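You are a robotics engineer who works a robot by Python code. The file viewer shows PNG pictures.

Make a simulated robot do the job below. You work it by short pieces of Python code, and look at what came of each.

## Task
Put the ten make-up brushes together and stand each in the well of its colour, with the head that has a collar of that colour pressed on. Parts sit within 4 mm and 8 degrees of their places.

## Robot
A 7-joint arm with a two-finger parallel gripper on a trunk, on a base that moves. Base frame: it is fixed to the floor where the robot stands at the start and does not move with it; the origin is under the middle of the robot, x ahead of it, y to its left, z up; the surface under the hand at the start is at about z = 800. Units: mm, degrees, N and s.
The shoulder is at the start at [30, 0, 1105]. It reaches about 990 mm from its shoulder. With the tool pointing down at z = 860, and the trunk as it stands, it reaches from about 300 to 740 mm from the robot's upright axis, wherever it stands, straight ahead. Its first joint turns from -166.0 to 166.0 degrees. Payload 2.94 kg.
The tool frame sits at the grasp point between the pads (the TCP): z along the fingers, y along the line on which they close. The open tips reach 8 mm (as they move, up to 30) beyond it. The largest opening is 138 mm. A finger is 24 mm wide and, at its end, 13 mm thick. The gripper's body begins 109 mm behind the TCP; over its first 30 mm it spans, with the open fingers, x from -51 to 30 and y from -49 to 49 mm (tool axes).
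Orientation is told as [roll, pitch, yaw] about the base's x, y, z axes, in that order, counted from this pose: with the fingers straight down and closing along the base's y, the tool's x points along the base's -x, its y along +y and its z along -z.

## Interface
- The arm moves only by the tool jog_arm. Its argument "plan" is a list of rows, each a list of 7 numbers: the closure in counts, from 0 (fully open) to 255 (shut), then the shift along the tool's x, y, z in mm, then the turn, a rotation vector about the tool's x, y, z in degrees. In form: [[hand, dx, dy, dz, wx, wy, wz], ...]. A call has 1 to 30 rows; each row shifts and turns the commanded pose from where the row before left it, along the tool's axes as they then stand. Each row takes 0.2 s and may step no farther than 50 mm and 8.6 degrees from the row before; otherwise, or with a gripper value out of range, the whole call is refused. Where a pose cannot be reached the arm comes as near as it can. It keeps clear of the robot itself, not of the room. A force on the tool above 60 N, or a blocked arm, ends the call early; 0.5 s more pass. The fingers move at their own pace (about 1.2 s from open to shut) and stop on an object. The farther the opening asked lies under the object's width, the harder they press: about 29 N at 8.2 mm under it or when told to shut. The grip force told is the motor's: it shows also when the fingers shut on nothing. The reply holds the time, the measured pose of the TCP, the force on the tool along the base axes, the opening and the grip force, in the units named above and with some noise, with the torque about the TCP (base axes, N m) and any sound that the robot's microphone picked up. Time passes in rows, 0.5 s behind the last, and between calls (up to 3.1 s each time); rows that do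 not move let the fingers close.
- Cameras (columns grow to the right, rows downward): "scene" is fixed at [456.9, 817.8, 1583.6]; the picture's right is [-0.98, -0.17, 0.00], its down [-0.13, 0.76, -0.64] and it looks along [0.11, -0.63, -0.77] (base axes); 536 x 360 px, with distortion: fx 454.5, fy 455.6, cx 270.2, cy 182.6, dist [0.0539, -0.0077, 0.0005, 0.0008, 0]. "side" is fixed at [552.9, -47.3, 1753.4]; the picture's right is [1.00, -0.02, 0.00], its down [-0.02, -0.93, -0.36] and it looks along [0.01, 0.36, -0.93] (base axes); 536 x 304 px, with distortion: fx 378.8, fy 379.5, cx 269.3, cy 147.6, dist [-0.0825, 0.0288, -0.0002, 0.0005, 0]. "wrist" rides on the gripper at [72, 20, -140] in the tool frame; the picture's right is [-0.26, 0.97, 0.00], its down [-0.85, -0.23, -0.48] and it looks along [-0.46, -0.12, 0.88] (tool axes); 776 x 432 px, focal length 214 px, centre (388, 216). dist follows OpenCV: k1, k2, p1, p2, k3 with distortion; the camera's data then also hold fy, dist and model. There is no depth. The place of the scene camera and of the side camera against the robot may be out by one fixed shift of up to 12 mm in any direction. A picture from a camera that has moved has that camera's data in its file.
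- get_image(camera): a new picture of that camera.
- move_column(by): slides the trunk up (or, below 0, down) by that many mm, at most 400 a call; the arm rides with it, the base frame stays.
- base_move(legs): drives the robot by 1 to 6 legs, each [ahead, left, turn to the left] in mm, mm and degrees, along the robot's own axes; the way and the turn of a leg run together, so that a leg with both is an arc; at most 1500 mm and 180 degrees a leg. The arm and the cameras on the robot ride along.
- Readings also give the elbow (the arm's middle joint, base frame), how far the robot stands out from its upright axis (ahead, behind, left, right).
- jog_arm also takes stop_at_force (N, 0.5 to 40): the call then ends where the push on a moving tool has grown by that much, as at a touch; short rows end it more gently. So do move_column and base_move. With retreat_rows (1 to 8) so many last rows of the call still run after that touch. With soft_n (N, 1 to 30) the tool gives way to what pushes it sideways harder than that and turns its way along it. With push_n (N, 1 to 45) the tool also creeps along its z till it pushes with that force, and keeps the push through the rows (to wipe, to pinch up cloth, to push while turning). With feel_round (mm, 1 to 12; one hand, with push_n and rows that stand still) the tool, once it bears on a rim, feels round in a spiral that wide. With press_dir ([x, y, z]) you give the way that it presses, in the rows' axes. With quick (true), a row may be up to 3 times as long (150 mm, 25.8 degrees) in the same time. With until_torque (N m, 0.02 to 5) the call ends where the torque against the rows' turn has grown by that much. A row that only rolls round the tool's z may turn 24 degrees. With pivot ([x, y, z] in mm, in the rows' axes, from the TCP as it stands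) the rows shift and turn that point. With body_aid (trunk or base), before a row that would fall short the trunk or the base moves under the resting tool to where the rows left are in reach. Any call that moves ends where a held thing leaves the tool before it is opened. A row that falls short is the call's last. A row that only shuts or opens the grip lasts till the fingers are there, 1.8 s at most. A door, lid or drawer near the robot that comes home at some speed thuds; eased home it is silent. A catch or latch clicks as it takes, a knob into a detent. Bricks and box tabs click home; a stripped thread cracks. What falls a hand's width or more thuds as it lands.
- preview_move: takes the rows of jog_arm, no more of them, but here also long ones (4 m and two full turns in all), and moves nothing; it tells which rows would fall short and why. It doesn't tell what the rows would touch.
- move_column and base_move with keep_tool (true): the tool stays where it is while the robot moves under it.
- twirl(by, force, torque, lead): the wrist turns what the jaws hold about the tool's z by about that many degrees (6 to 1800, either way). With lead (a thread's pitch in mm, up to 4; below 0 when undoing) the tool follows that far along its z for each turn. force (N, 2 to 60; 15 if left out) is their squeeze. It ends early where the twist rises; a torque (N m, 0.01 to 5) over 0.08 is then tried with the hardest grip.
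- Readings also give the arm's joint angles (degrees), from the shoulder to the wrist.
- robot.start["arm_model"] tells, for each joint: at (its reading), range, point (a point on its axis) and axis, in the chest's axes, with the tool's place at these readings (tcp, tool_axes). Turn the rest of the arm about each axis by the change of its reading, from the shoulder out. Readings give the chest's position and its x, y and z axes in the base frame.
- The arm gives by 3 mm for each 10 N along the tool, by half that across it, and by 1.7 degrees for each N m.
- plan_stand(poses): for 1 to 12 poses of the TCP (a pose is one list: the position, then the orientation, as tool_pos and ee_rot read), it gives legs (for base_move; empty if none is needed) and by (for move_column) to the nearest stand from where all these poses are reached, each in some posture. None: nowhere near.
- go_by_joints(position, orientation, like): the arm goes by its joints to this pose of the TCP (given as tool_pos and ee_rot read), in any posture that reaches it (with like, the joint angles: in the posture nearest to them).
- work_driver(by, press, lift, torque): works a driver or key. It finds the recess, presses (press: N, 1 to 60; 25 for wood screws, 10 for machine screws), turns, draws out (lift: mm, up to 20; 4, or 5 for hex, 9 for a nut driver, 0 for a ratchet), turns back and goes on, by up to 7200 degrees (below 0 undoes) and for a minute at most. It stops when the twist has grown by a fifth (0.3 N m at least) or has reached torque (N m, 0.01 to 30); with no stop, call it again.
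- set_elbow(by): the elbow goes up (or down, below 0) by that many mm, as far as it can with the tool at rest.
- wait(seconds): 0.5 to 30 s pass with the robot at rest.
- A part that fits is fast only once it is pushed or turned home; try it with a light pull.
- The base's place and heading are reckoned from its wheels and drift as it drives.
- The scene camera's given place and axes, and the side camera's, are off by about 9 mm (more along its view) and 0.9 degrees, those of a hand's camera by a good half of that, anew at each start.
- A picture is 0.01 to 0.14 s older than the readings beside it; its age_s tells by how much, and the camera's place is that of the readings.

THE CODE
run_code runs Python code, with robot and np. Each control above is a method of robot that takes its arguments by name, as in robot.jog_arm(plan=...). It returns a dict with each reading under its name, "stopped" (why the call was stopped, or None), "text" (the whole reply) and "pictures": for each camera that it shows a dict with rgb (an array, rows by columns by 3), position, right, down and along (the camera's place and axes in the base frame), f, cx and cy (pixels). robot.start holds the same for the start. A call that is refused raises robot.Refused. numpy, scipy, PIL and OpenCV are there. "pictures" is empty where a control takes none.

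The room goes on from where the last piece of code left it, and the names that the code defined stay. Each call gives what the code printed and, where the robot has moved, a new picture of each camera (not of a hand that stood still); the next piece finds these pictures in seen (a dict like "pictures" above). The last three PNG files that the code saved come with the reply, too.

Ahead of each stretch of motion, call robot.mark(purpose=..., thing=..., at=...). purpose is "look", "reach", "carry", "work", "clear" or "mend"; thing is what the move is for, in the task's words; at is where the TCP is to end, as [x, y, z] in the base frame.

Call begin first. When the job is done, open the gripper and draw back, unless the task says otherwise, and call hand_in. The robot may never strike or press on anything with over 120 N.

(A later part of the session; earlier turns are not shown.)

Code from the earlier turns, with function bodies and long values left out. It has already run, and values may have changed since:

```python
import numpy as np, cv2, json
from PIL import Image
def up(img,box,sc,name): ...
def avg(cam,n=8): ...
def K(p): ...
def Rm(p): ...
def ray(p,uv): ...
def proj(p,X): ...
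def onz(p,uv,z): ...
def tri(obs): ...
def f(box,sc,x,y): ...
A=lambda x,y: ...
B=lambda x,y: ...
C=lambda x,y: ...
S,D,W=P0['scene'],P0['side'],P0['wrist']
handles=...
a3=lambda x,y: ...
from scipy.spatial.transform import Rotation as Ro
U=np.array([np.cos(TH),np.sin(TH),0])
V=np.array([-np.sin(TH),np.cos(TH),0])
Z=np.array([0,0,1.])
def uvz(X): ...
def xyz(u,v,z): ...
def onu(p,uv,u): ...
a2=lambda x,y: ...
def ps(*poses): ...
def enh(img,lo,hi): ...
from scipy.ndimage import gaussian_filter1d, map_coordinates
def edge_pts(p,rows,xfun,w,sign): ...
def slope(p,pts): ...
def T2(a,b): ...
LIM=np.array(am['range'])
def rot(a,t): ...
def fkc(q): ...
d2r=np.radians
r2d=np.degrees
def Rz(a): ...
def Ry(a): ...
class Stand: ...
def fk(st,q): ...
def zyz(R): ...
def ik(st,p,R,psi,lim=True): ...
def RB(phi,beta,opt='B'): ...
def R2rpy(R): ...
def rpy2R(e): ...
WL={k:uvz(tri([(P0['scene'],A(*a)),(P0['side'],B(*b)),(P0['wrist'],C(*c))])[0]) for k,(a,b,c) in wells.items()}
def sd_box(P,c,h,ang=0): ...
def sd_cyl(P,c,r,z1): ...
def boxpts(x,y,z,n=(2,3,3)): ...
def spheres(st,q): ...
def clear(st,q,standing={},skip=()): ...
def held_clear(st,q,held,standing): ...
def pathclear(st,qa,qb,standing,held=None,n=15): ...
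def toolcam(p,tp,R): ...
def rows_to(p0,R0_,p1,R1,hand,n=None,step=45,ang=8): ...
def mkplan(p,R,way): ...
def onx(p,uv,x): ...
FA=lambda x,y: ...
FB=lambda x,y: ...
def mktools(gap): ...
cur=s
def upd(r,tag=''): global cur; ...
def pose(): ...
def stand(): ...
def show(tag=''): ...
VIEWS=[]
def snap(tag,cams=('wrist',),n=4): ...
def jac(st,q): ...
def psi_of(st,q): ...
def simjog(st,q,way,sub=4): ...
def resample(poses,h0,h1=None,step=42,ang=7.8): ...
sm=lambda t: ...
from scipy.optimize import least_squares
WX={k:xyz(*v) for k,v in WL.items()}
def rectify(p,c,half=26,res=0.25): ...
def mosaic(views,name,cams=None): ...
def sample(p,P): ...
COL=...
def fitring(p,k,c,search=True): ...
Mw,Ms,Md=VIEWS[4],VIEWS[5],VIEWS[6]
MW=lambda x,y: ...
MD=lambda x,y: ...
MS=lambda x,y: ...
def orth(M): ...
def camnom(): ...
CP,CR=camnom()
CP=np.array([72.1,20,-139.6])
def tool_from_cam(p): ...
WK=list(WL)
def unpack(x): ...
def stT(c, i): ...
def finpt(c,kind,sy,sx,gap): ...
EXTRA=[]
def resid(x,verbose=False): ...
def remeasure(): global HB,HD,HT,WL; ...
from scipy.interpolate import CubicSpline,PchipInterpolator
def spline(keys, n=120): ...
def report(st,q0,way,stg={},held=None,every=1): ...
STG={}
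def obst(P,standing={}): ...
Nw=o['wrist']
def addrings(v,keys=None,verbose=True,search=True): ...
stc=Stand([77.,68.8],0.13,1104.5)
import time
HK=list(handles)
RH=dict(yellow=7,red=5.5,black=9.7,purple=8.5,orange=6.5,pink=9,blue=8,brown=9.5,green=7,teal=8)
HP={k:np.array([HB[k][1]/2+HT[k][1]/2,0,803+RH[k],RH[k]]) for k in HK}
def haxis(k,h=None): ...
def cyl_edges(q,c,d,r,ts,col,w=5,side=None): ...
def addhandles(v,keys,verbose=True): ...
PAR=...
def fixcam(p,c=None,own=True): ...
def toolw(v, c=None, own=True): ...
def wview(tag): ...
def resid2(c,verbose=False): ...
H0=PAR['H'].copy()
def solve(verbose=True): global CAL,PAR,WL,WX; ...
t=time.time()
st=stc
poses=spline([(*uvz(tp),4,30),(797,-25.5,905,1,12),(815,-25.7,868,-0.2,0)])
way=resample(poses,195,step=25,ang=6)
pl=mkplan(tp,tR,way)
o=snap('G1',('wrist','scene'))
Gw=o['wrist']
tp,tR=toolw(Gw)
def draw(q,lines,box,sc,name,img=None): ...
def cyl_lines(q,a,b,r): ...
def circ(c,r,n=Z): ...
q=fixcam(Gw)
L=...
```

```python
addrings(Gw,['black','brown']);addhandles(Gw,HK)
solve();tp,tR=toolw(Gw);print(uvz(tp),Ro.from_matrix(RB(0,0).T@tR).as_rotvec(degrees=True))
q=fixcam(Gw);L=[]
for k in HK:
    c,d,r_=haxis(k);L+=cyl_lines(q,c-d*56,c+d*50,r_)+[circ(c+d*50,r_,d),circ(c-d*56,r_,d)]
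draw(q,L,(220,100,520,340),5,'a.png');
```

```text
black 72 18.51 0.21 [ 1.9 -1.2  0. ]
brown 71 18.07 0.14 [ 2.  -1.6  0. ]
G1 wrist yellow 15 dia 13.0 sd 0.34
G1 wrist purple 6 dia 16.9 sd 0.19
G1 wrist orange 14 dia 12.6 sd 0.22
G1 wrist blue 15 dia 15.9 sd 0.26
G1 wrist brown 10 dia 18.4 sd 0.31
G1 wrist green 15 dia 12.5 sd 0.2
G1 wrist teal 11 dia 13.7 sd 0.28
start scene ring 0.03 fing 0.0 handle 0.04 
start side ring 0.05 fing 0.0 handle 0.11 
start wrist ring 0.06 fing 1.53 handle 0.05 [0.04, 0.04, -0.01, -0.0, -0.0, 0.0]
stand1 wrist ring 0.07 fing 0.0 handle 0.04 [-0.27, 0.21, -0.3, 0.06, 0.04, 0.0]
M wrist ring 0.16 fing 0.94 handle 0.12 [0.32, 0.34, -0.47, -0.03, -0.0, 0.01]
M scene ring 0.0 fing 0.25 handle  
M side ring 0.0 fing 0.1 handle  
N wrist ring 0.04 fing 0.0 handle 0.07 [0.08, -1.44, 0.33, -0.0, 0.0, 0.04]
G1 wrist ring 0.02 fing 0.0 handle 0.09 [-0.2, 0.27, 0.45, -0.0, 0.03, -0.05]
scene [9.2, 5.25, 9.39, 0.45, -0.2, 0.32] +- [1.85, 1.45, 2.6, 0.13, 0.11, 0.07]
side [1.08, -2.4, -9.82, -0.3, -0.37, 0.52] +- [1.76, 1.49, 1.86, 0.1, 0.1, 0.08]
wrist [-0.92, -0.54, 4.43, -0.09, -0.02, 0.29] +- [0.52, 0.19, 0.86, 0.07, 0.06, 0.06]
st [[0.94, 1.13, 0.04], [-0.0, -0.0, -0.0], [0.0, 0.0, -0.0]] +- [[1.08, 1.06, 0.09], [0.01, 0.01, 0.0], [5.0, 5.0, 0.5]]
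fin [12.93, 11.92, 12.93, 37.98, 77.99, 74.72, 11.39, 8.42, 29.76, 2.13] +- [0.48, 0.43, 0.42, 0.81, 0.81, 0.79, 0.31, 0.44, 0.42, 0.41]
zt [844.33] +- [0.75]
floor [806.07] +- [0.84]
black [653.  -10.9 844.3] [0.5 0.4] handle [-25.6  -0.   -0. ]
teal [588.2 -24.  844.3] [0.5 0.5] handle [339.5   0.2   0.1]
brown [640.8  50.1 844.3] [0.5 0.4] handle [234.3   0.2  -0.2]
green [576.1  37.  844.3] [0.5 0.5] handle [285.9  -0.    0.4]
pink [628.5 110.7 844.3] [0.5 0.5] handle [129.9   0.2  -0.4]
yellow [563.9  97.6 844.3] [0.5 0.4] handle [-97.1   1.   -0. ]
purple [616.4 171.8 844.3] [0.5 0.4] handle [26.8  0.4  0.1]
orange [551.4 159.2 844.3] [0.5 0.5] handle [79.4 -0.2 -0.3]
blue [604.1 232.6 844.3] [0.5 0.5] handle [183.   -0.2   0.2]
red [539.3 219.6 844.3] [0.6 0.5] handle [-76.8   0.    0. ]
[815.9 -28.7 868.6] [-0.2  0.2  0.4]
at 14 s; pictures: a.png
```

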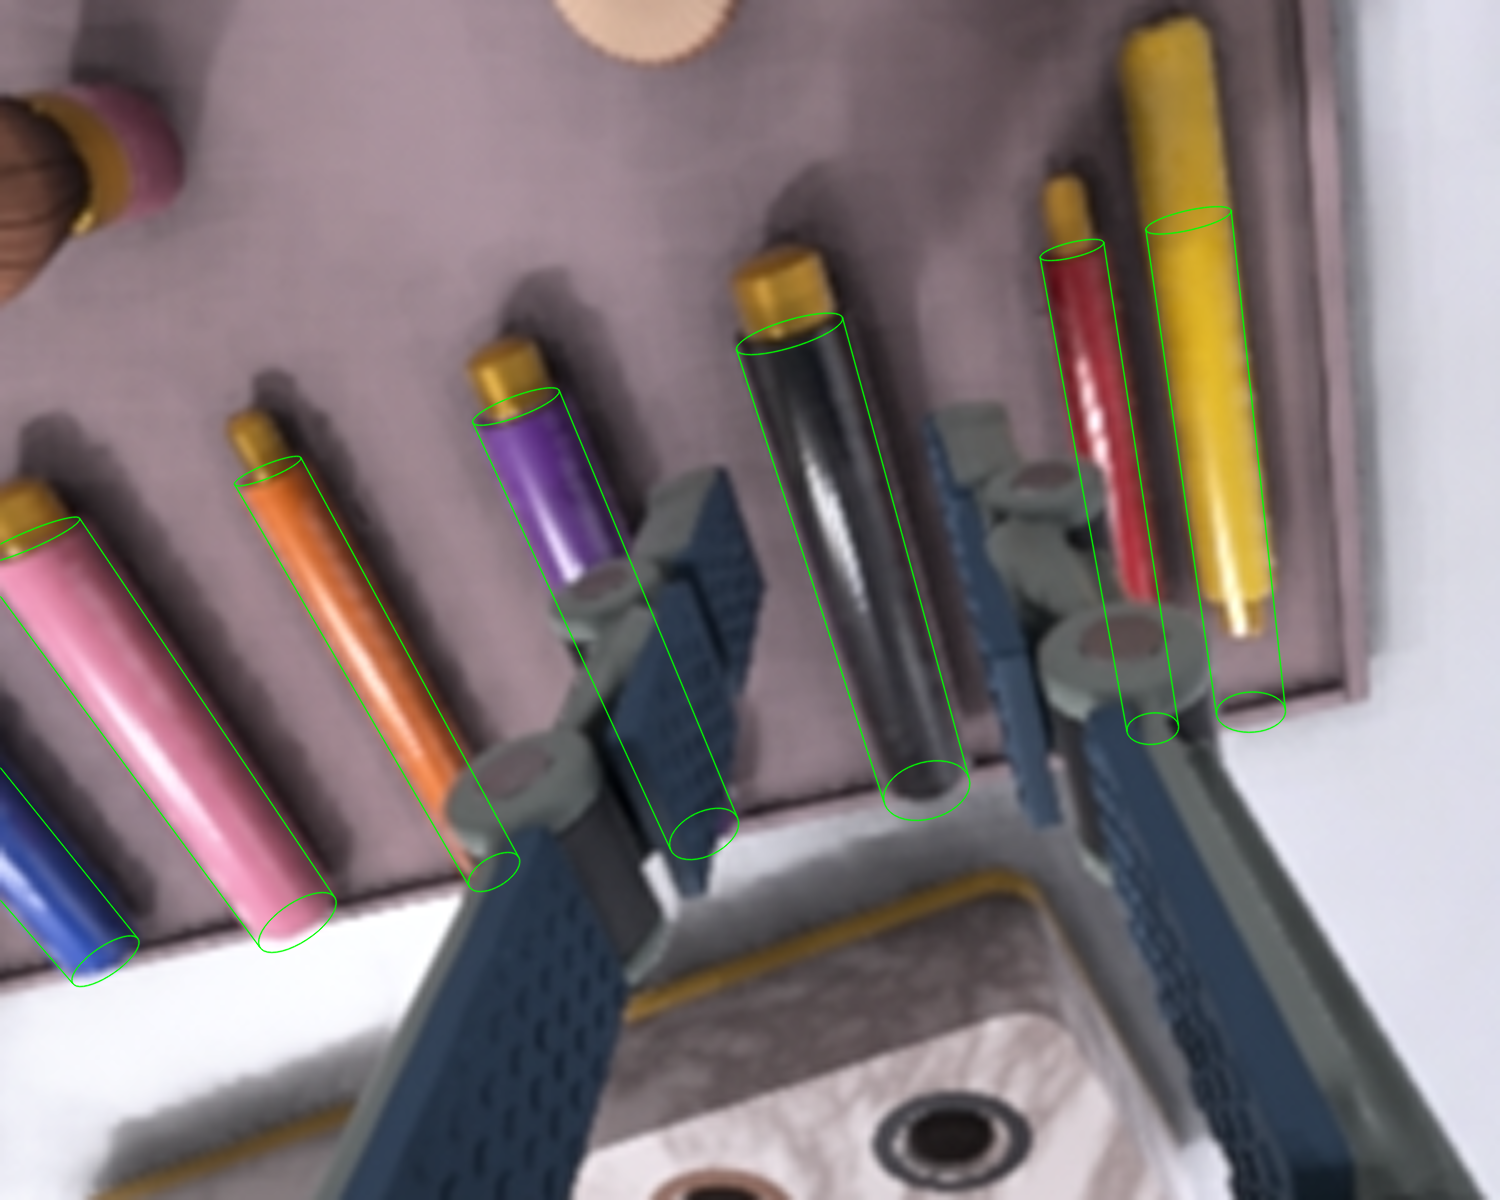

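```python
def cnt(gap): return int(np.clip(round(255*(1-gap/138)),0,255))
pg=xyz(816,-26,838.6);Rg=RB(0,0)
way=[(xyz(816,-26,855),Rg,195),(xyz(816,-26,845),Rg,195),(pg,Rg,195)]
r=upd(robot.jog_arm(plan=mkplan(tp,tR,way),stop_at_force=8),'down');show()
if not r['stopped']:
    r=upd(robot.jog_arm(plan=[[cnt(9),0,0,0,0,0,0]]),'grip');show();print(r['text'])
o=snap('G1c',('wrist','scene'));Gc=o['wrist'];tp,tR=toolw(Gc);print(uvz(tp),Ro.from_matrix(RB(0,0).T@tR).as_rotvec(degrees=True))
q=fixcam(Gc);L=[]
for k in HK:
    c,d,r_=haxis(k);L+=cyl_lines(q,c-d*56,c+d*50,r_)+[circ(c+d*50,r_,d)]
draw(q,L,(250,100,520,340),5,'a.png');up(o['scene']['rgb'],(120,70,240,180),8,'b.png')
```

```text
uvz [813.7 -24.7 839. ] rpy [0.0, -0.3, -169.9] F [0.0, 0.2, 0.3] M [-0.02, 0.0, 0.03] gap 32.3 0.1 q [9.6, 81.1, 58.7, 32.1, 121.4, -82.2, 7.8] stop None t 16.4
 uvz [813.8 -24.8 839. ] rpy [0.1, -0.3, -169.9] F [-0.4, -0.1, 0.1] M [-0.03, 0.02, 0.06] gap 20.9 29.0 q [9.6, 81.1, 58.7, 32.1, 121.4, -82.2, 7.8] stop None t 17.2
time_s: 17.2
tool_pos: [805.7, 116.9, 839.0]
ee_rot: [0.1, -0.3, -169.9]
wrist_force: [-0.4, -0.1, 0.1]
mean force: [-0.02, 0.04, 0.14]
moment: [-0.03, 0.02, 0.06]
finger_gap: 20.9
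grip_force: 29.0
joint angles: [9.6, 81.1, 58.7, 32.1, 121.4, -82.2, 7.8]
elbow: [463.9, 38.0, 1140.6]
joints allow a turn about the tool's z of: [170.0, -180.0]
trunk travel left (down, up): [-325.0, 128.0]
robot x, y, heading: [80.2, 66.9, 0.1]
stands out: [828.0, 283.0, 283.0, 283.0]
chest position: [77.4, 69.4, 1103.2]
chest axes: [[1.0, 0.0023, 0.0], [-0.0023, 1.0, 0.0], [0.0, 0.0, 1.0]]
[815.2 -24.5 837.5] [-0.2 -0.2 -0.1]
at 17 s; pictures: scene, wrist, side, a.png, b.png
```

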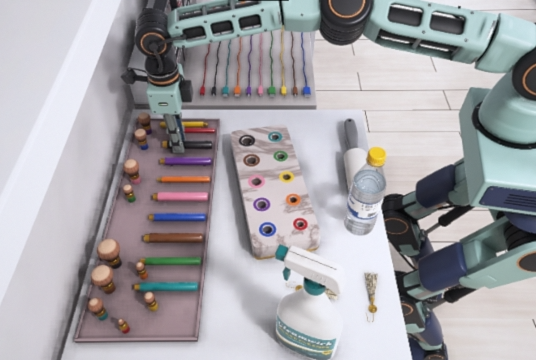

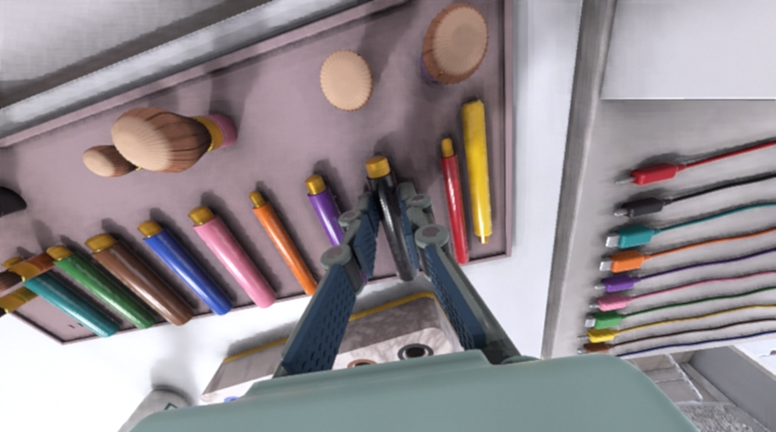

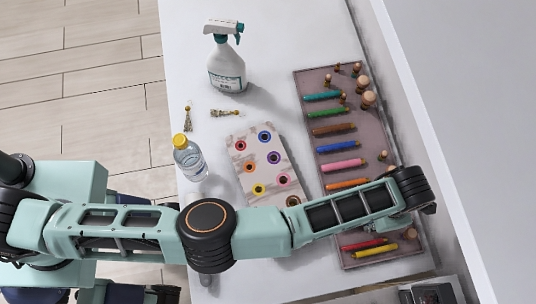

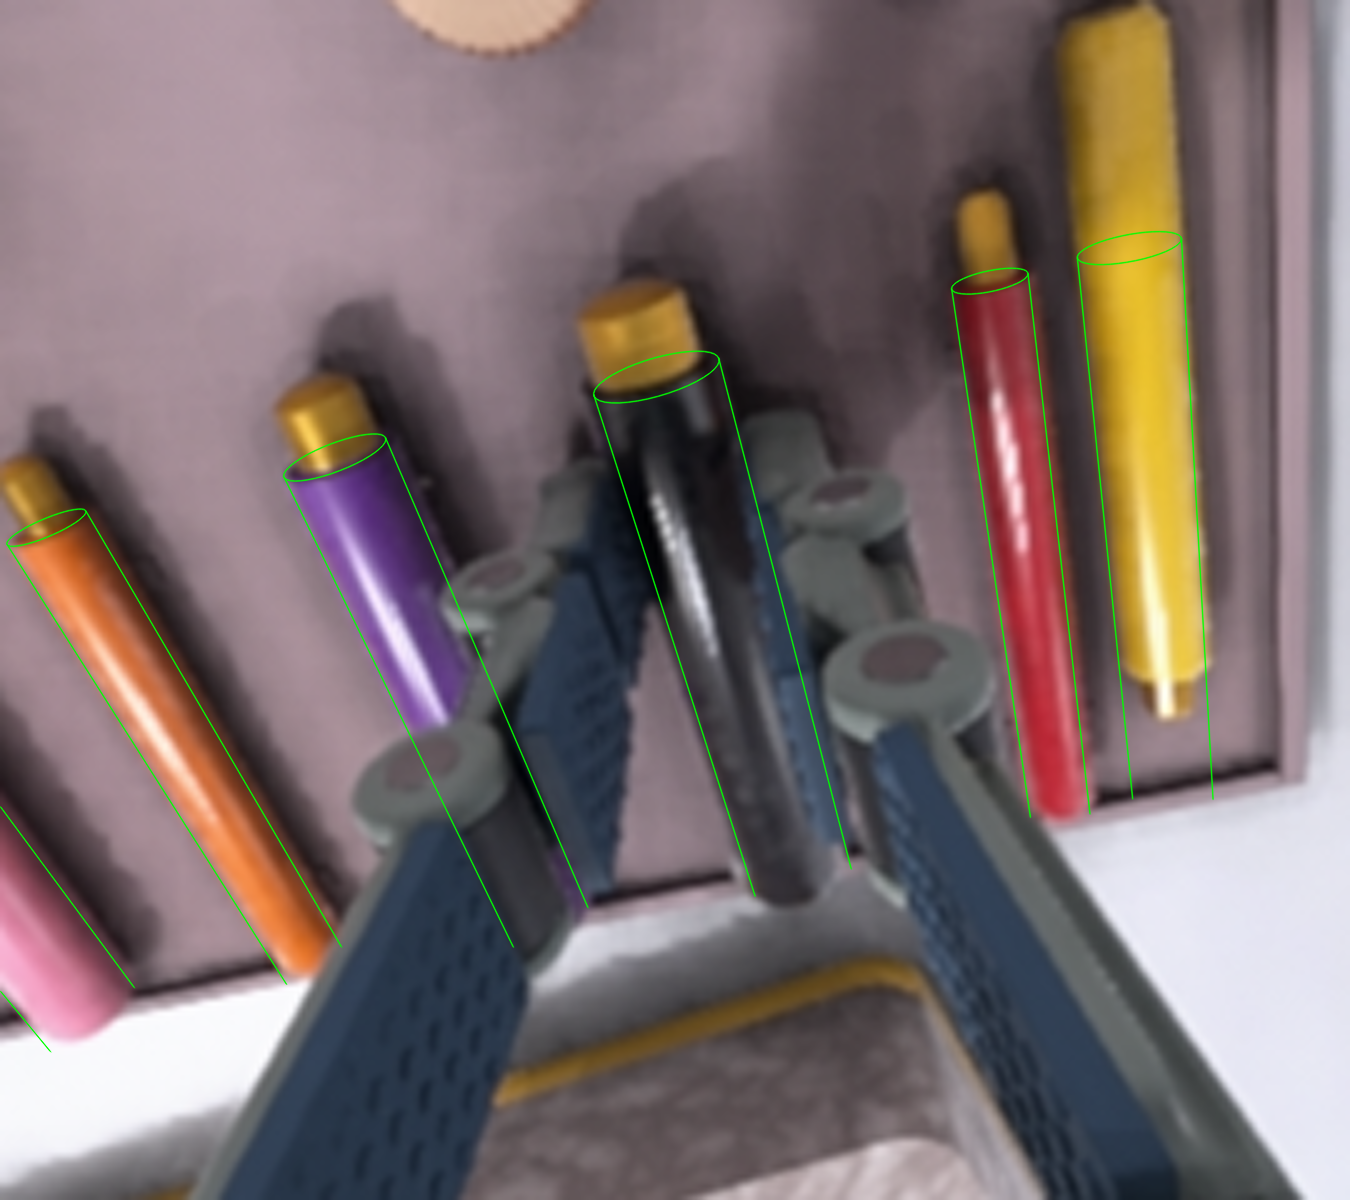

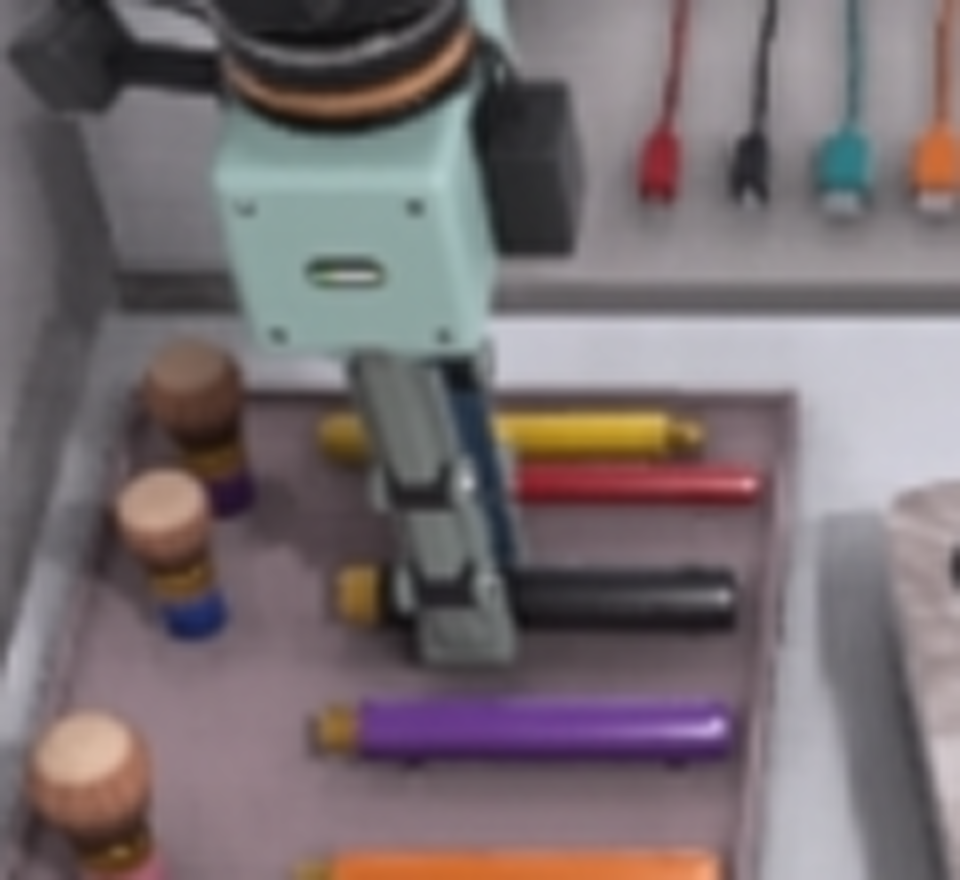

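```python
def splineG(keys,off,n=120):
    k=np.array(keys,float);d=np.r_[0,np.cumsum(np.maximum(np.linalg.norm(np.diff(k[:,:3],axis=0),axis=1)/42,np.linalg.norm(np.diff(k[:,3:5],axis=0),axis=1)/7.8)+1e-3)]
    y=PchipInterpolator(d,k)(np.linspace(0,d[-1],n));return [(xyz(*a[:3])-RB(a[3],a[4])@off,RB(a[3],a[4])) for a in y]
def blend(poses,p0,R0_,n=25):
    dp=p0-poses[0][0];dr=Ro.from_matrix(R0_@poses[0][1].T).as_rotvec()
    return [(p+dp*max(0,1-i/n),Ro.from_rotvec(dr*max(0,1-i/n)).as_matrix()@R) for i,(p,R) in enumerate(poses)]
OFF=np.array([0,0,22.])
def heldpts(g,r): return np.array([(x,0,22,r) for x in np.linspace(-g+r,112-g,8)])
def score(st,q0,way):
    sq=simjog(st,q0,way,2);dq=np.abs(np.diff(np.vstack([q0,sq]),axis=0))
    return dq[:,[0,2,4,6]].max(),sq
qc=np.array(cur['joint angles']);TOOLS=mktools(21);w=WL['black'];g=80
for ph1,ph2 in [(5,15),(10,25),(15,30),(20,35),(28,40),(0,5)]:
    keys=[(815,-25,816,0,0),(812,-25,846,0,2),(770,-22,925,ph1,32),(705,-16,965,ph2,64),(w[0],w[1],w[2]+g+14,40,90)]
    way=resample(blend(splineG(keys,OFF),tp,tR),cnt(9),step=35,ang=6.5);sc,sq=score(st,qc,way)
    print(ph1,ph2,len(way),sc.round(),sq[-1].round(),round(psi_of(st,sq[-1])),'q5',sq[:,4].round(),)
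```

```text
5 15 17 25.0 [ 90. 107.  73. 117.  -4.  20.  70.] -96 q5 [122. 121. 119. 115. 111. 105.  95.  70.  49.  36.  25.  16.   9.   3.  -0.  -3.  -4.]
10 25 16 25.0 [ 86.  98.  68. 117.  26.  22.  44.] -85 q5 [122. 121. 119. 116. 112. 108. 102.  92.  67.  54.  46.  40.  36.  32.  29.  26.]
15 30 16 8.0 [ 74.  77.  52. 117.  69.  41.  12.] -56 q5 [122. 121. 119. 117. 114. 111. 108. 104. 100.  95.  95.  93.  87.  81.  75.  69.]
20 35 17 20.0 [ 93. 118.  82. 117. 134. -27. -74.] -111 q5 [122. 121. 119. 118. 116. 115. 113. 111. 110. 109. 109. 109. 110. 111. 114. 118. 134.]
28 40 17 19.0 [ 93. 118.  82. 117. 134. -27. -74.] -111 q5 [122. 121. 120. 119. 118. 117. 117. 116. 116. 116. 117. 118. 118. 118. 118. 120. 134.]
0 5 18 27.0 [ 92. 117.  79. 117. -35.  24.  97.] -108 q5 [122. 121. 118. 115. 110. 102.  86.  59.  41.  27.  15.   2.  -9. -19. -28. -34. -36. -35.]
at 17 s; pictures: none, as the robot has not moved
```

```python
def fastsim(st,q,way,sub=2,its=2):
    q=q.copy();out=[];p0,R0_=fk(st,q)[:2];I6=1e-4*np.eye(6)
    for p1,R1,h in way:
        for s_ in range(1,sub+1):
            pp=p0+(p1-p0)*s_/sub;RR_=R1 if s_==sub else orth(R0_+(R1-R0_)*s_/sub)
            for it in range(its):
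                p,R,e,w,R3,R4,R5=fk(st,q);M=RR_@R.T;er=np.r_[(pp-p)/300,0.5*np.array([M[2,1]-M[1,2],M[0,2]-M[2,0],M[1,0]-M[0,1]])]
                ax=np.array([-Z,(st.R@Rz(-d2r(q[0])))[:,1],R3[:,2],R3[:,1],R4[:,2],R5[:,1],R[:,2]]);J=np.vstack([np.cross(ax,p-np.array([st.sh]*3+[e,w,w,w])).T/300,ax.T])
                q=np.clip(q+r2d(J.T@np.linalg.solve(J@J.T+I6,er)),LIM[:,0],LIM[:,1])
        out.append(q.copy());p0,R0_=p1,R1
    return np.array(out)
def swivel(st,q,d):
    p,R=fk(st,q)[:2];c=ik(st,p,R,psi_of(st,q)+d,False);return min(c,key=lambda a:np.abs(a-q).sum())
def robust(st,q0,way,ds=(-6,0,6)):
    out=[]
    for d in ds:
        q1=swivel(st,q0,d);sq=fastsim(st,q1,way);dq=np.abs(np.diff(np.vstack([q1,sq]),axis=0))[:,[0,2,4,6]].max()
        out.append((round(dq),round(psi_of(st,sq[-1])),round(sq[-1,5]),round(sq[:,4].max()),round(sq[:,4].min())))
    return out
t=time.time()
for u1,u2 in ((770,705),(745,690)):
 for ph1 in (8,14,20):
  for ph2 in (10,18,26):
    keys=[(815,-25,816,0,0),(812,-25,846,0,2),(u1,-22,925,ph1,32),(u2,-16,965,ph2,64),(w[0],w[1],w[2]+g+14,40,90)]
    way=resample(blend(splineG(keys,OFF),tp,tR),cnt(9),step=35,ang=6.5);print(u1,ph1,ph2,len(way),robust(st,qc,way))
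print(time.time()-t)
```

```text
770 8 10 18 [(20, -96, 20, 116, -6), (26, -99, 21, 122, -14), (55, 3, 91, 143, 75)]
770 8 18 17 [(18, -89, 21, 116, 14), (27, -92, 20, 122, 6), (49, 9, 96, 128, 95)]
770 8 26 16 [(11, -80, 24, 116, 36), (22, -84, 22, 122, 28), (18, -22, 70, 128, 90)]
770 14 10 18 [(22, -95, 20, 116, -3), (34, -98, 20, 122, -10), (32, -2, 87, 145, 100)]
770 14 18 17 [(18, -88, 21, 116, 18), (31, -91, 20, 122, 11), (28, -13, 77, 128, 94)]
770 14 26 16 [(14, -78, 26, 116, 41), (26, -82, 23, 122, 32), (10, -36, 58, 128, 83)]
770 20 10 19 [(23, -94, 20, 116, 0), (35, -96, 20, 122, -5), (29, -7, 83, 146, 98)]
770 20 18 17 [(22, -87, 21, 116, 20), (33, -89, 21, 122, 15), (20, -21, 70, 131, 91)]
770 20 26 17 [(15, -76, 26, 116, 44), (30, -79, 24, 122, 38), (9, -44, 51, 128, 78)]
745 8 10 18 [(19, -96, 20, 116, -6), (26, -99, 21, 122, -14), (47, 7, 94, 143, 104)]
745 8 18 17 [(17, -90, 21, 116, 13), (23, -92, 20, 122, 5), (35, -9, 81, 129, 97)]
745 8 26 16 [(11, -81, 24, 116, 34), (18, -85, 22, 122, 25), (21, -21, 70, 128, 91)]
745 14 10 18 [(21, -95, 20, 116, -2), (32, -98, 20, 122, -10), (32, -1, 88, 145, 101)]
745 14 18 17 [(18, -88, 21, 116, 18), (32, -91, 20, 122, 10), (26, -15, 76, 128, 94)]
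745 14 26 16 [(13, -78, 25, 116, 40), (22, -81, 23, 122, 33), (10, -35, 58, 128, 83)]
745 20 10 19 [(22, -94, 20, 116, 1), (34, -97, 20, 122, -6), (27, -8, 82, 146, 97)]
745 20 18 17 [(21, -87, 21, 116, 20), (33, -91, 20, 122, 9), (17, -22, 70, 131, 90)]
745 20 26 17 [(15, -76, 26, 116, 44), (25, -79, 25, 122, 39), (9, -44, 51, 128, 78)]
2.7145025730133057
at 17 s; pictures: none, as the robot has not moved
```

```python
for p0 in (-25,-35,-45):
 q0=swivel(st,qc,p0-psi_of(st,qc));print('psi0',p0,q0.round(),fk(st,q0)[2])
 for ph1 in (0,6,12,18):
  for ph2 in (18,26,33):
    keys=[(815,-25,816,0,0),(812,-25,846,0,2),(760,-22,925,ph1,32),(700,-16,965,ph2,64),(w[0],w[1],w[2]+g+14,40,90)]
    way=resample(blend(splineG(keys,OFF),tp,tR),cnt(9),step=35,ang=6.5);print('  ',ph1,ph2,len(way),robust(st,q0,way))
```

```text
psi0 -25 [  3.  75.  26.  32. 154. -76.   1.] [ 463.2   66.2 1166.8]
   0 18 17 [(8, -6, 83, 148, 98), (7, -15, 76, 154, 94), (8, -24, 68, 160, 89)]
   0 26 17 [(7, -22, 69, 148, 90), (9, -35, 59, 154, 83), (11, -50, 46, 160, 74)]
   0 33 17 [(22, -61, 37, 148, 64), (15, -112, -30, 154, 109), (14, -111, -30, 160, 118)]
   6 18 17 [(9, -26, 67, 148, 88), (10, -35, 58, 154, 83), (14, -46, 49, 160, 76)]
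   6 26 17 [(10, -52, 45, 148, 72), (20, -112, -31, 154, 94), (16, -112, -30, 160, 112)]
   6 33 17 [(13, -111, -30, 148, 117), (12, -111, -29, 154, 123), (11, -111, -28, 160, 130)]
   12 18 17 [(12, -39, 55, 148, 81), (16, -50, 46, 154, 74), (23, -62, 36, 163, 63)]
   12 26 16 [(21, -112, -31, 148, 101), (16, -112, -30, 154, 114), (13, -111, -29, 163, 124)]
   12 33 16 [(12, -111, -29, 148, 124), (10, -111, -28, 154, 130), (11, -110, -26, 163, 137)]
   18 18 17 [(16, -48, 47, 148, 75), (23, -59, 38, 157, 66), (23, -112, -31, 164, 103)]
   18 26 16 [(17, -112, -30, 148, 112), (14, -111, -29, 156, 122), (11, -111, -27, 164, 130)]
   18 33 16 [(11, -111, -28, 148, 129), (9, -110, -26, 156, 135), (10, -110, -25, 164, 142)]
psi0 -35 [  5.  77.  36.  32. 144. -78.   3.] [ 463.9   56.3 1161.1]
   0 18 17 [(25, 8, 95, 138, 105), (13, 0, 88, 144, 101), (6, -9, 81, 150, 97)]
   0 26 17 [(16, -5, 85, 138, 99), (7, -15, 76, 144, 94), (8, -26, 66, 150, 88)]
   0 33 17 [(8, -21, 70, 138, 90), (11, -40, 55, 144, 81), (16, -112, -31, 150, 99)]
   6 18 17 [(11, -11, 79, 138, 96), (8, -20, 72, 144, 91), (9, -29, 64, 150, 87)]
   6 26 17 [(7, -31, 62, 138, 85), (7, -43, 52, 144, 79), (13, -56, 41, 150, 69)]
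   6 33 17 [(15, -112, -30, 138, 108), (14, -112, -30, 144, 114), (13, -111, -30, 150, 120)]
   12 18 17 [(9, -24, 68, 138, 89), (10, -33, 60, 144, 84), (13, -42, 52, 150, 79)]
   12 26 16 [(10, -49, 46, 138, 74), (22, -62, 36, 144, 63), (18, -112, -31, 150, 105)]
   12 33 16 [(14, -111, -30, 138, 115), (13, -111, -29, 144, 121), (11, -111, -29, 150, 126)]
   18 18 17 [(11, -33, 60, 138, 84), (14, -42, 53, 144, 79), (17, -52, 44, 150, 72)]
   18 26 16 [(20, -60, 38, 138, 65), (21, -112, -31, 144, 102), (16, -111, -30, 150, 116)]
   18 33 16 [(14, -111, -30, 138, 120), (12, -111, -29, 144, 125), (10, -111, -27, 150, 131)]
psi0 -45 [  7.  78.  46.  32. 134. -79.   6.] [ 464.6   47.6 1153.8]
   0 18 17 [(37, -99, 21, 128, -12), (32, 10, 97, 134, 106), (21, 5, 93, 140, 104)]
   0 26 17 [(35, -93, 20, 128, 4), (26, 0, 89, 134, 101), (12, -8, 82, 140, 97)]
   0 33 17 [(30, -87, 21, 128, 21), (16, -12, 78, 134, 95), (8, -27, 66, 140, 88)]
   6 18 17 [(25, -11, 79, 130, 96), (18, -6, 83, 134, 98), (8, -14, 76, 140, 94)]
   6 26 17 [(19, -18, 73, 128, 92), (7, -24, 68, 134, 89), (6, -35, 58, 140, 83)]
   6 33 17 [(11, -58, 40, 128, 67), (15, -112, -30, 134, 103), (15, -112, -30, 140, 110)]
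   12 18 17 [(26, -13, 77, 129, 95), (13, -19, 72, 134, 92), (9, -27, 65, 140, 88)]
   12 26 16 [(11, -32, 61, 128, 85), (8, -42, 52, 134, 79), (12, -53, 43, 140, 71)]
   12 33 16 [(16, -112, -31, 128, 108), (15, -112, -30, 134, 112), (14, -111, -30, 140, 117)]
   18 18 17 [(15, -20, 71, 131, 91), (10, -28, 65, 134, 87), (12, -36, 58, 140, 83)]
   18 26 16 [(9, -43, 52, 128, 79), (12, -53, 44, 134, 72), (34, -65, 34, 140, 60)]
   18 33 16 [(15, -112, -30, 128, 111), (15, -111, -30, 134, 116), (13, -111, -29, 140, 121)]
at 17 s; pictures: none, as the robot has not moved
```

```python
res=[]
for b1 in (25,35):
 for ph1 in (18,24,30,36):
  for phm in (18,24,30,36):
   for ph2 in (18,24,28):
    keys=[(815,-25,816,0,0),(812,-25,846,0,2),(765,-22,915+(b1-25),ph1,b1),(730,-19,950,phm,50),(695,-16,965,ph2,68),(w[0],w[1],w[2]+g+14,40,90)]
    way=resample(blend(splineG(keys,OFF),tp,tR),cnt(9),step=35,ang=6.5);rb=robust(st,qc,way,(-4,0,4))
    res.append((max(a[0] for a in rb)+0.5*max(abs(a[1]+35) for a in rb),b1,ph1,phm,ph2,len(way),rb))
for a in sorted(res)[:8]: print(a)
```

```text
(39.0, 25, 24, 30, 28, 17, [(20, -73, 28, 118, 49), (12, -51, 45, 122, 73), (14, -56, 41, 126, 69)])
(39.5, 25, 30, 24, 28, 18, [(19, -76, 26, 118, 43), (15, -43, 52, 122, 79), (9, -45, 50, 126, 77)])
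(40.0, 25, 36, 24, 28, 19, [(19, -77, 26, 118, 43), (14, -42, 52, 122, 79), (9, -46, 49, 126, 76)])
(40.5, 25, 18, 30, 28, 17, [(22, -72, 29, 118, 50), (13, -51, 45, 122, 73), (13, -55, 42, 126, 70)])
(40.5, 35, 18, 30, 28, 17, [(22, -72, 29, 118, 50), (13, -51, 45, 122, 73), (13, -54, 43, 126, 71)])
(40.5, 35, 24, 30, 28, 17, [(22, -72, 29, 118, 50), (13, -51, 45, 122, 73), (13, -55, 42, 126, 70)])
(41.5, 25, 30, 30, 28, 18, [(23, -72, 29, 118, 50), (12, -51, 45, 122, 73), (15, -57, 41, 126, 68)])
(42.0, 25, 36, 30, 28, 19, [(23, -73, 28, 118, 49), (12, -51, 45, 122, 73), (15, -57, 40, 126, 68)])
at 17 s; pictures: none, as the robot has not moved
```

```python
keys=[(815,-25,816,0,0),(812,-25,846,0,2),(765,-22,912,22,25),(728,-19,950,28,50),(692,-15,962,28,68),(w[0],w[1],w[2]+g+14,40,90)]
way=resample(blend(splineG(keys,OFF),tp,tR),cnt(9),step=35,ang=6.5)
report(st,qc,way,STG,heldpts(80,10),2)
pl=mkplan(tp,tR,way);pv=robot.preview_move(plan=pl)['text'];print(pv)
if 'every row' in pv:
    robot.mark(purpose='carry',thing='black brush handle',at=[float(a) for a in way[-1][0]-Z*45])
    r=upd(robot.jog_arm(plan=pl),'H1');show();print(psi_of(st,np.array(cur['joint angles'])))
    o=snap('H1',('wrist','scene','side'));Hw=o['wrist'];tp,tR=toolw(Hw);print(uvz(tp+tR@OFF),Ro.from_matrix(RB(40,90).T@tR).as_rotvec(degrees=True))
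    for c_,nm,sc,hw in(('wrist','a.png',6,100),('scene','b.png',10,50),('side','c.png',10,50)):
        q=fixcam(o[c_]);c0=proj(q,WX['black']+Z*50)[0].astype(int);a=tp+tR@[-80,0,22];b=tp+tR@[25,0,22]
        draw(q,cyl_lines(q,a,b,10.2)+[circ(b,10.2),circ(WX['black'],18.3)],(c0[0]-hw,max(0,c0[1]-hw),c0[0]+hw,c0[1]+hw),sc,nm)
```

```text
0 [810.3 -24.7 871.3] w [ 799.  -24. 1143.] [ 14.  76.  60.  42. 122. -79.  12.] psi -57 dq 10.0 35 tray/tool (30.4, 'tray') err 0.0
2 [788.7 -24.6 905.3] w [ 736.  -33. 1172.] [ 27.  67.  64.  68. 120. -66.  13.] psi -56 dq 10.0 57 cab/fore (29.8, 'holder') err 0.0
4 [768.1 -25.1 922.2] w [ 681.  -54. 1178.] [ 38.  63.  68.  83. 118. -55.   8.] psi -57 dq 7.0 64 cab/wrist (25.7, 'holder') err 0.0
6 [745.7 -25.9 942. ] w [ 619.  -83. 1176.] [ 50.  62.  74.  97. 115. -42.   5.] psi -59 dq 7.0 83 holder/tool (30.1, 'holder') err 0.0
8 [725.6 -26.9 958.3] w [ 561. -112. 1157.] [ 61.  63.  77. 108. 110. -28.   4.] psi -61 dq 7.0 90 holder/tool (36.5, 'holder') err 0.0
10 [701.3 -26.4 967.6] w [ 503. -132. 1121.] [ 69.  62.  74. 118. 100.  -9.  10.] psi -58 dq 11.0 95 holder/tool (39.4, 'holder') err 0.0
12 [673.4 -24.5 970.1] w [ 450. -143. 1071.] [ 68.  52.  57. 125. 110.  23.   1.] psi -41 dq 10.0 100 holder/tool (39.0, 'holder') err 0.0
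14 [651.4 -24.1 959. ] w [ 424. -166. 1006.] [ 72.  63.  53. 125.  96.  35.  -1.] psi -47 dq 10.0 85 holder/tool (28.3, 'holder') err 0.0
16 [636.2 -25.  938.3] w [ 428. -200.  938.] [ 70.  72.  46. 117.  75.  47.   9.] psi -48 dq 9.0 51 holder/tool (10.3, 'holder') err 0.0
every row is in reach
 uvz [635.4 -26.  940.1] rpy [-81.0, 89.5, 148.8] F [-0.6, -0.7, -0.6] M [0.02, 0.0, 0.02] gap 20.9 29.0 q [70.2, 71.8, 46.2, 116.9, 75.2, 47.4, 9.5] stop None t 21.1
-47.97270487296212
[651.8 -11.5 938.9] [-0.2 -0.   0.5]
at 21 s; pictures: scene, wrist, side, a.png, b.png, c.png
```

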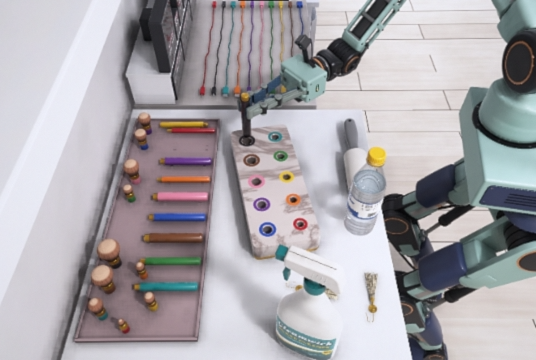

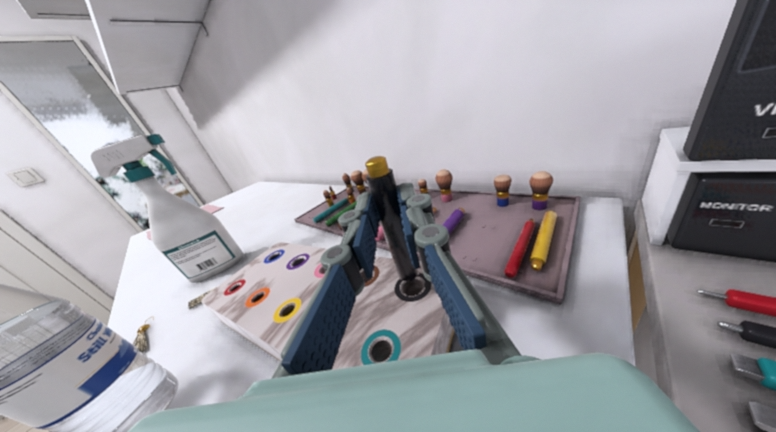

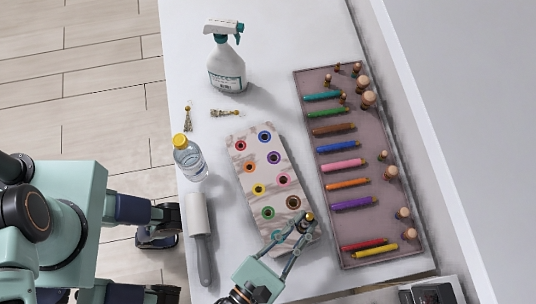

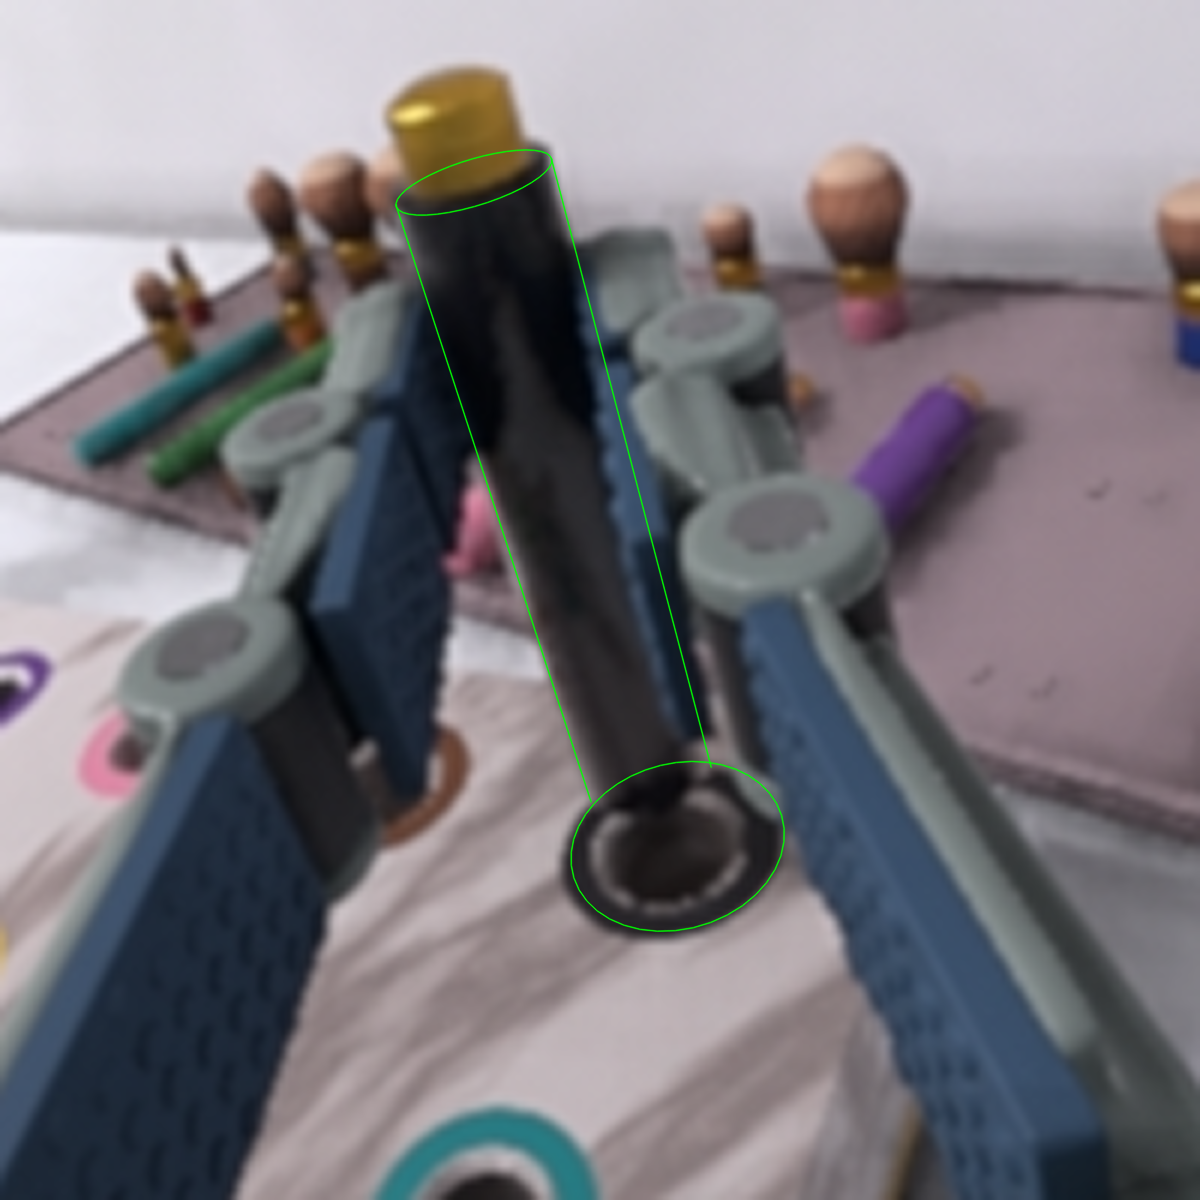

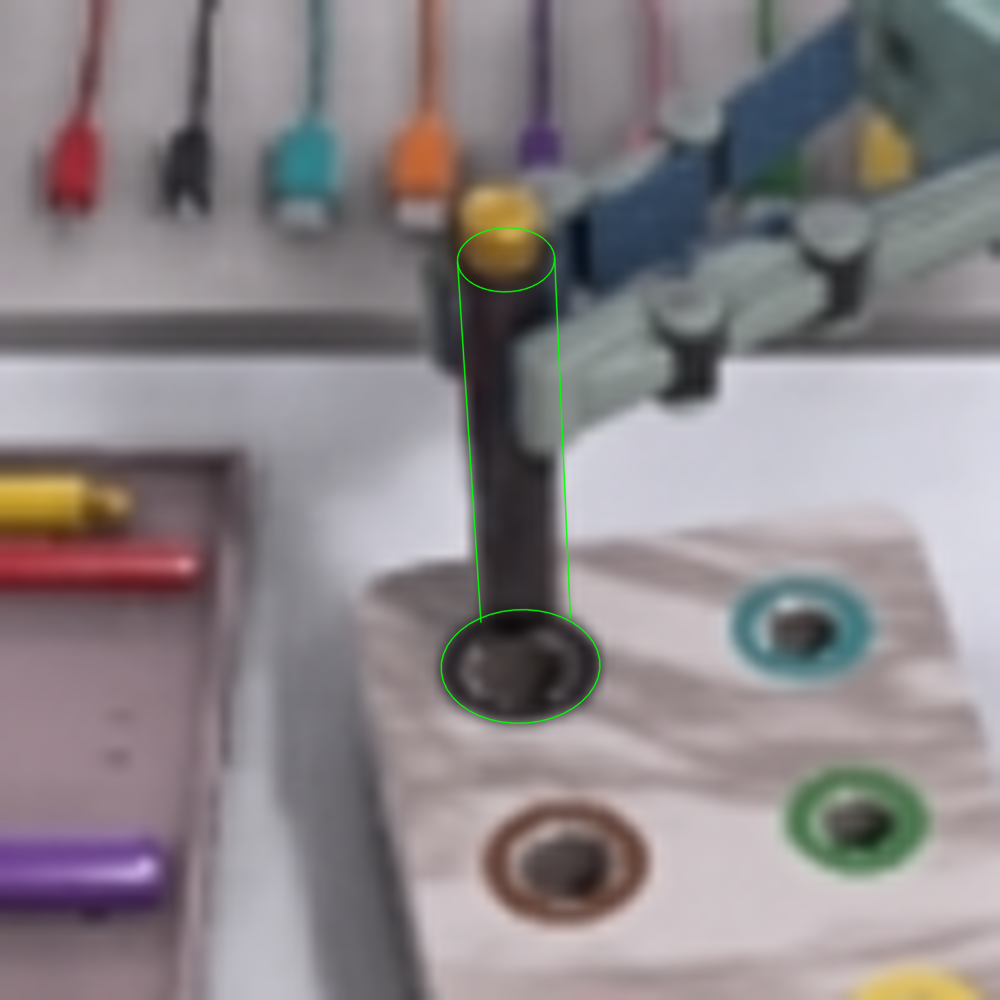

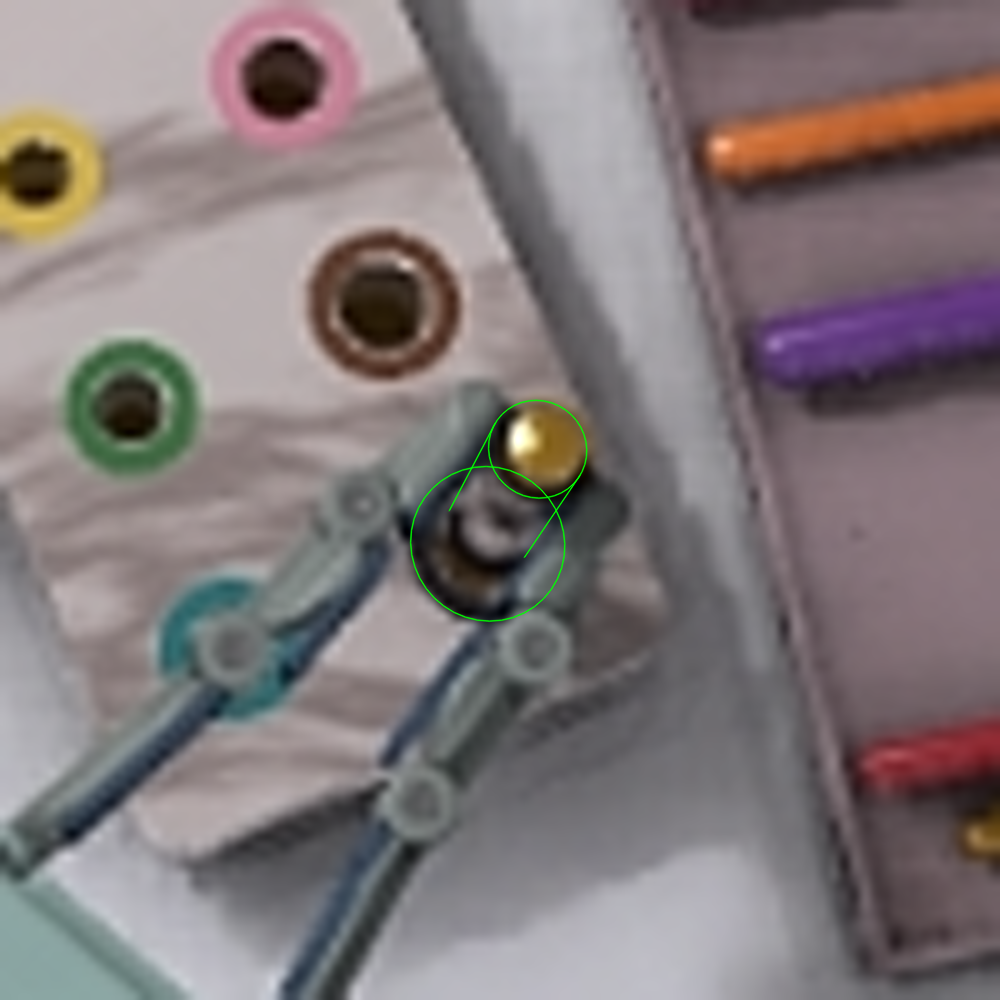

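```python
def locate(v,rings=None,hands=(),verbose=True):
    """refine this wrist view's own pose from rings / lying handles (calibration fixed)"""
    key='v_'+v['tag'];CAL[key]=np.zeros(6)
    if rings is not False: addrings(v,rings,verbose)
    if hands: addhandles(v,hands,False)
    def fun(e):
        c=dict(CAL);c[key]=e;q=fixcam(v,c);out=[e/[.8,.8,.8,.08,.08,.08]]
        for k,(uv,n) in v.get('obs',{}).items(): out.append((proj(q,WX[k])[0]-uv)/(0.2 if n>55 else 0.45))
        for k,uv in v.get('ho',{}).items():
            cc,d,_=haxis(k);n=np.cross(d,cc-q['position']);n/=np.linalg.norm(n);m=len(uv)//2
            out.append(np.array([ray(q,a)@n*q['f'] for a in(uv[:m].mean(0),uv[m:].mean(0))])/0.3)
        return np.concatenate(out)
    o=least_squares(fun,np.zeros(6),loss='soft_l1',f_scale=1.5);CAL[key]=o.x
    if verbose: print('view shift',uvz(o.x[:3]),o.x[3:].round(2).tolist(),'rings',list(v.get('obs',{})),'handles',list(v.get('ho',{})),'res',np.abs(fun(o.x)[6:]).max().round(1) if len(o.fun)>6 else None)
    return toolw(v)
tp,tR=locate(Hw);print('grip',uvz(tp+tR@OFF),'butt',uvz(tp+tR@[-80,0,22]),'well',WL['black'],Ro.from_matrix(RB(40,90).T@tR).as_rotvec(degrees=True))
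def lum_edges(q,a,b,r,ts,w=4):
    out=[];d=(b-a)/np.linalg.norm(b-a)
    for t in ts:
        X=a+d*t;e=np.cross(d,X-q['position']);e/=np.linalg.norm(e);ss=np.arange(-r-w,r+w+.01,0.1);im=sample(q,(X+ss[:,None]*e)[None])[0]
        g=np.linalg.norm(np.gradient(gaussian_filter1d(im,4,axis=0),axis=0),axis=1);n=int(2*w*10)
        out.append((t,ss[np.argmax(g[:n])],ss[len(ss)-n+np.argmax(g[-n:])]))
    return np.array(out),uvz(e)
a=tp+tR@[-80,0,22];b=tp+tR@[25,0,22]
for c_ in('scene','wrist'):
    e,dr=lum_edges(fixcam(o[c_]),a,b,10,[10,15,20,25,30,40,95,100]);print(c_,dr,np.c_[e,(e[:,1]+e[:,2])/2])
for z in (905,895,885):
    R=RB(40,90);print(z,clear(st,ik(st,xyz(653,-10.9,z)-R@OFF,R,-48)[0]))
```

```text
black 47 18.6 0.21 [-1.6  0.2  0. ]
teal 47 16.31 0.13 [-1.4  0.2  0. ]
yellow 72 15.53 0.19 [-1.6  0.9  0. ]
purple 72 17.21 0.18 [-1.4  1.1  0. ]
orange 72 15.18 0.39 [-1.4  0.9  0. ]
blue 53 16.8 0.24 [-1.4  1.2  0. ]
red 71 14.25 0.27 [-1.5  1.7  0. ]
view shift [ 1.4 -0.1 -0.2] [-0.04, -0.05, -0.0] rings ['black', 'teal', 'yellow', 'purple', 'orange', 'blue', 'red'] handles [] res 0.8
grip [653.3 -11.6 938.7] butt [652.9 -11.1 858.7] well [653.  -10.9 844.3] [-0.2 -0.   0.5]
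scene [ 1.   0.1 -0. ] [[ 10.   -8.8   7.7  -0.6]
 [ 15.   -9.    7.6  -0.7]
 [ 20.   -9.2   9.2  -0. ]
 [ 25.   -9.3   9.2  -0.1]
 [ 30.   -9.4   9.   -0.2]
 [ 40.   -9.8   8.6  -0.6]
 [ 95.  -10.4  13.3   1.4]
 [100.   -9.3   8.1  -0.6]]
wrist [-0.7  0.7  0. ] [[ 10.  -12.2   9.6  -1.3]
 [ 15.  -12.5   9.5  -1.5]
 [ 20.  -12.6   9.8  -1.4]
 [ 25.  -12.3   9.9  -1.2]
 [ 30.   -7.3  10.4   1.5]
 [ 40.  -13.3   9.6  -1.9]
 [ 95.   -9.8  10.1   0.1]
 [100.   -9.7  13.2   1.7]]
905 (np.float64(33.0), 'holder', 'tool')
895 (np.float64(28.8), 'holder', 'tool')
885 (np.float64(21.5), 'holder', 'tool')
at 21 s; pictures: none, as the robot has not moved
```

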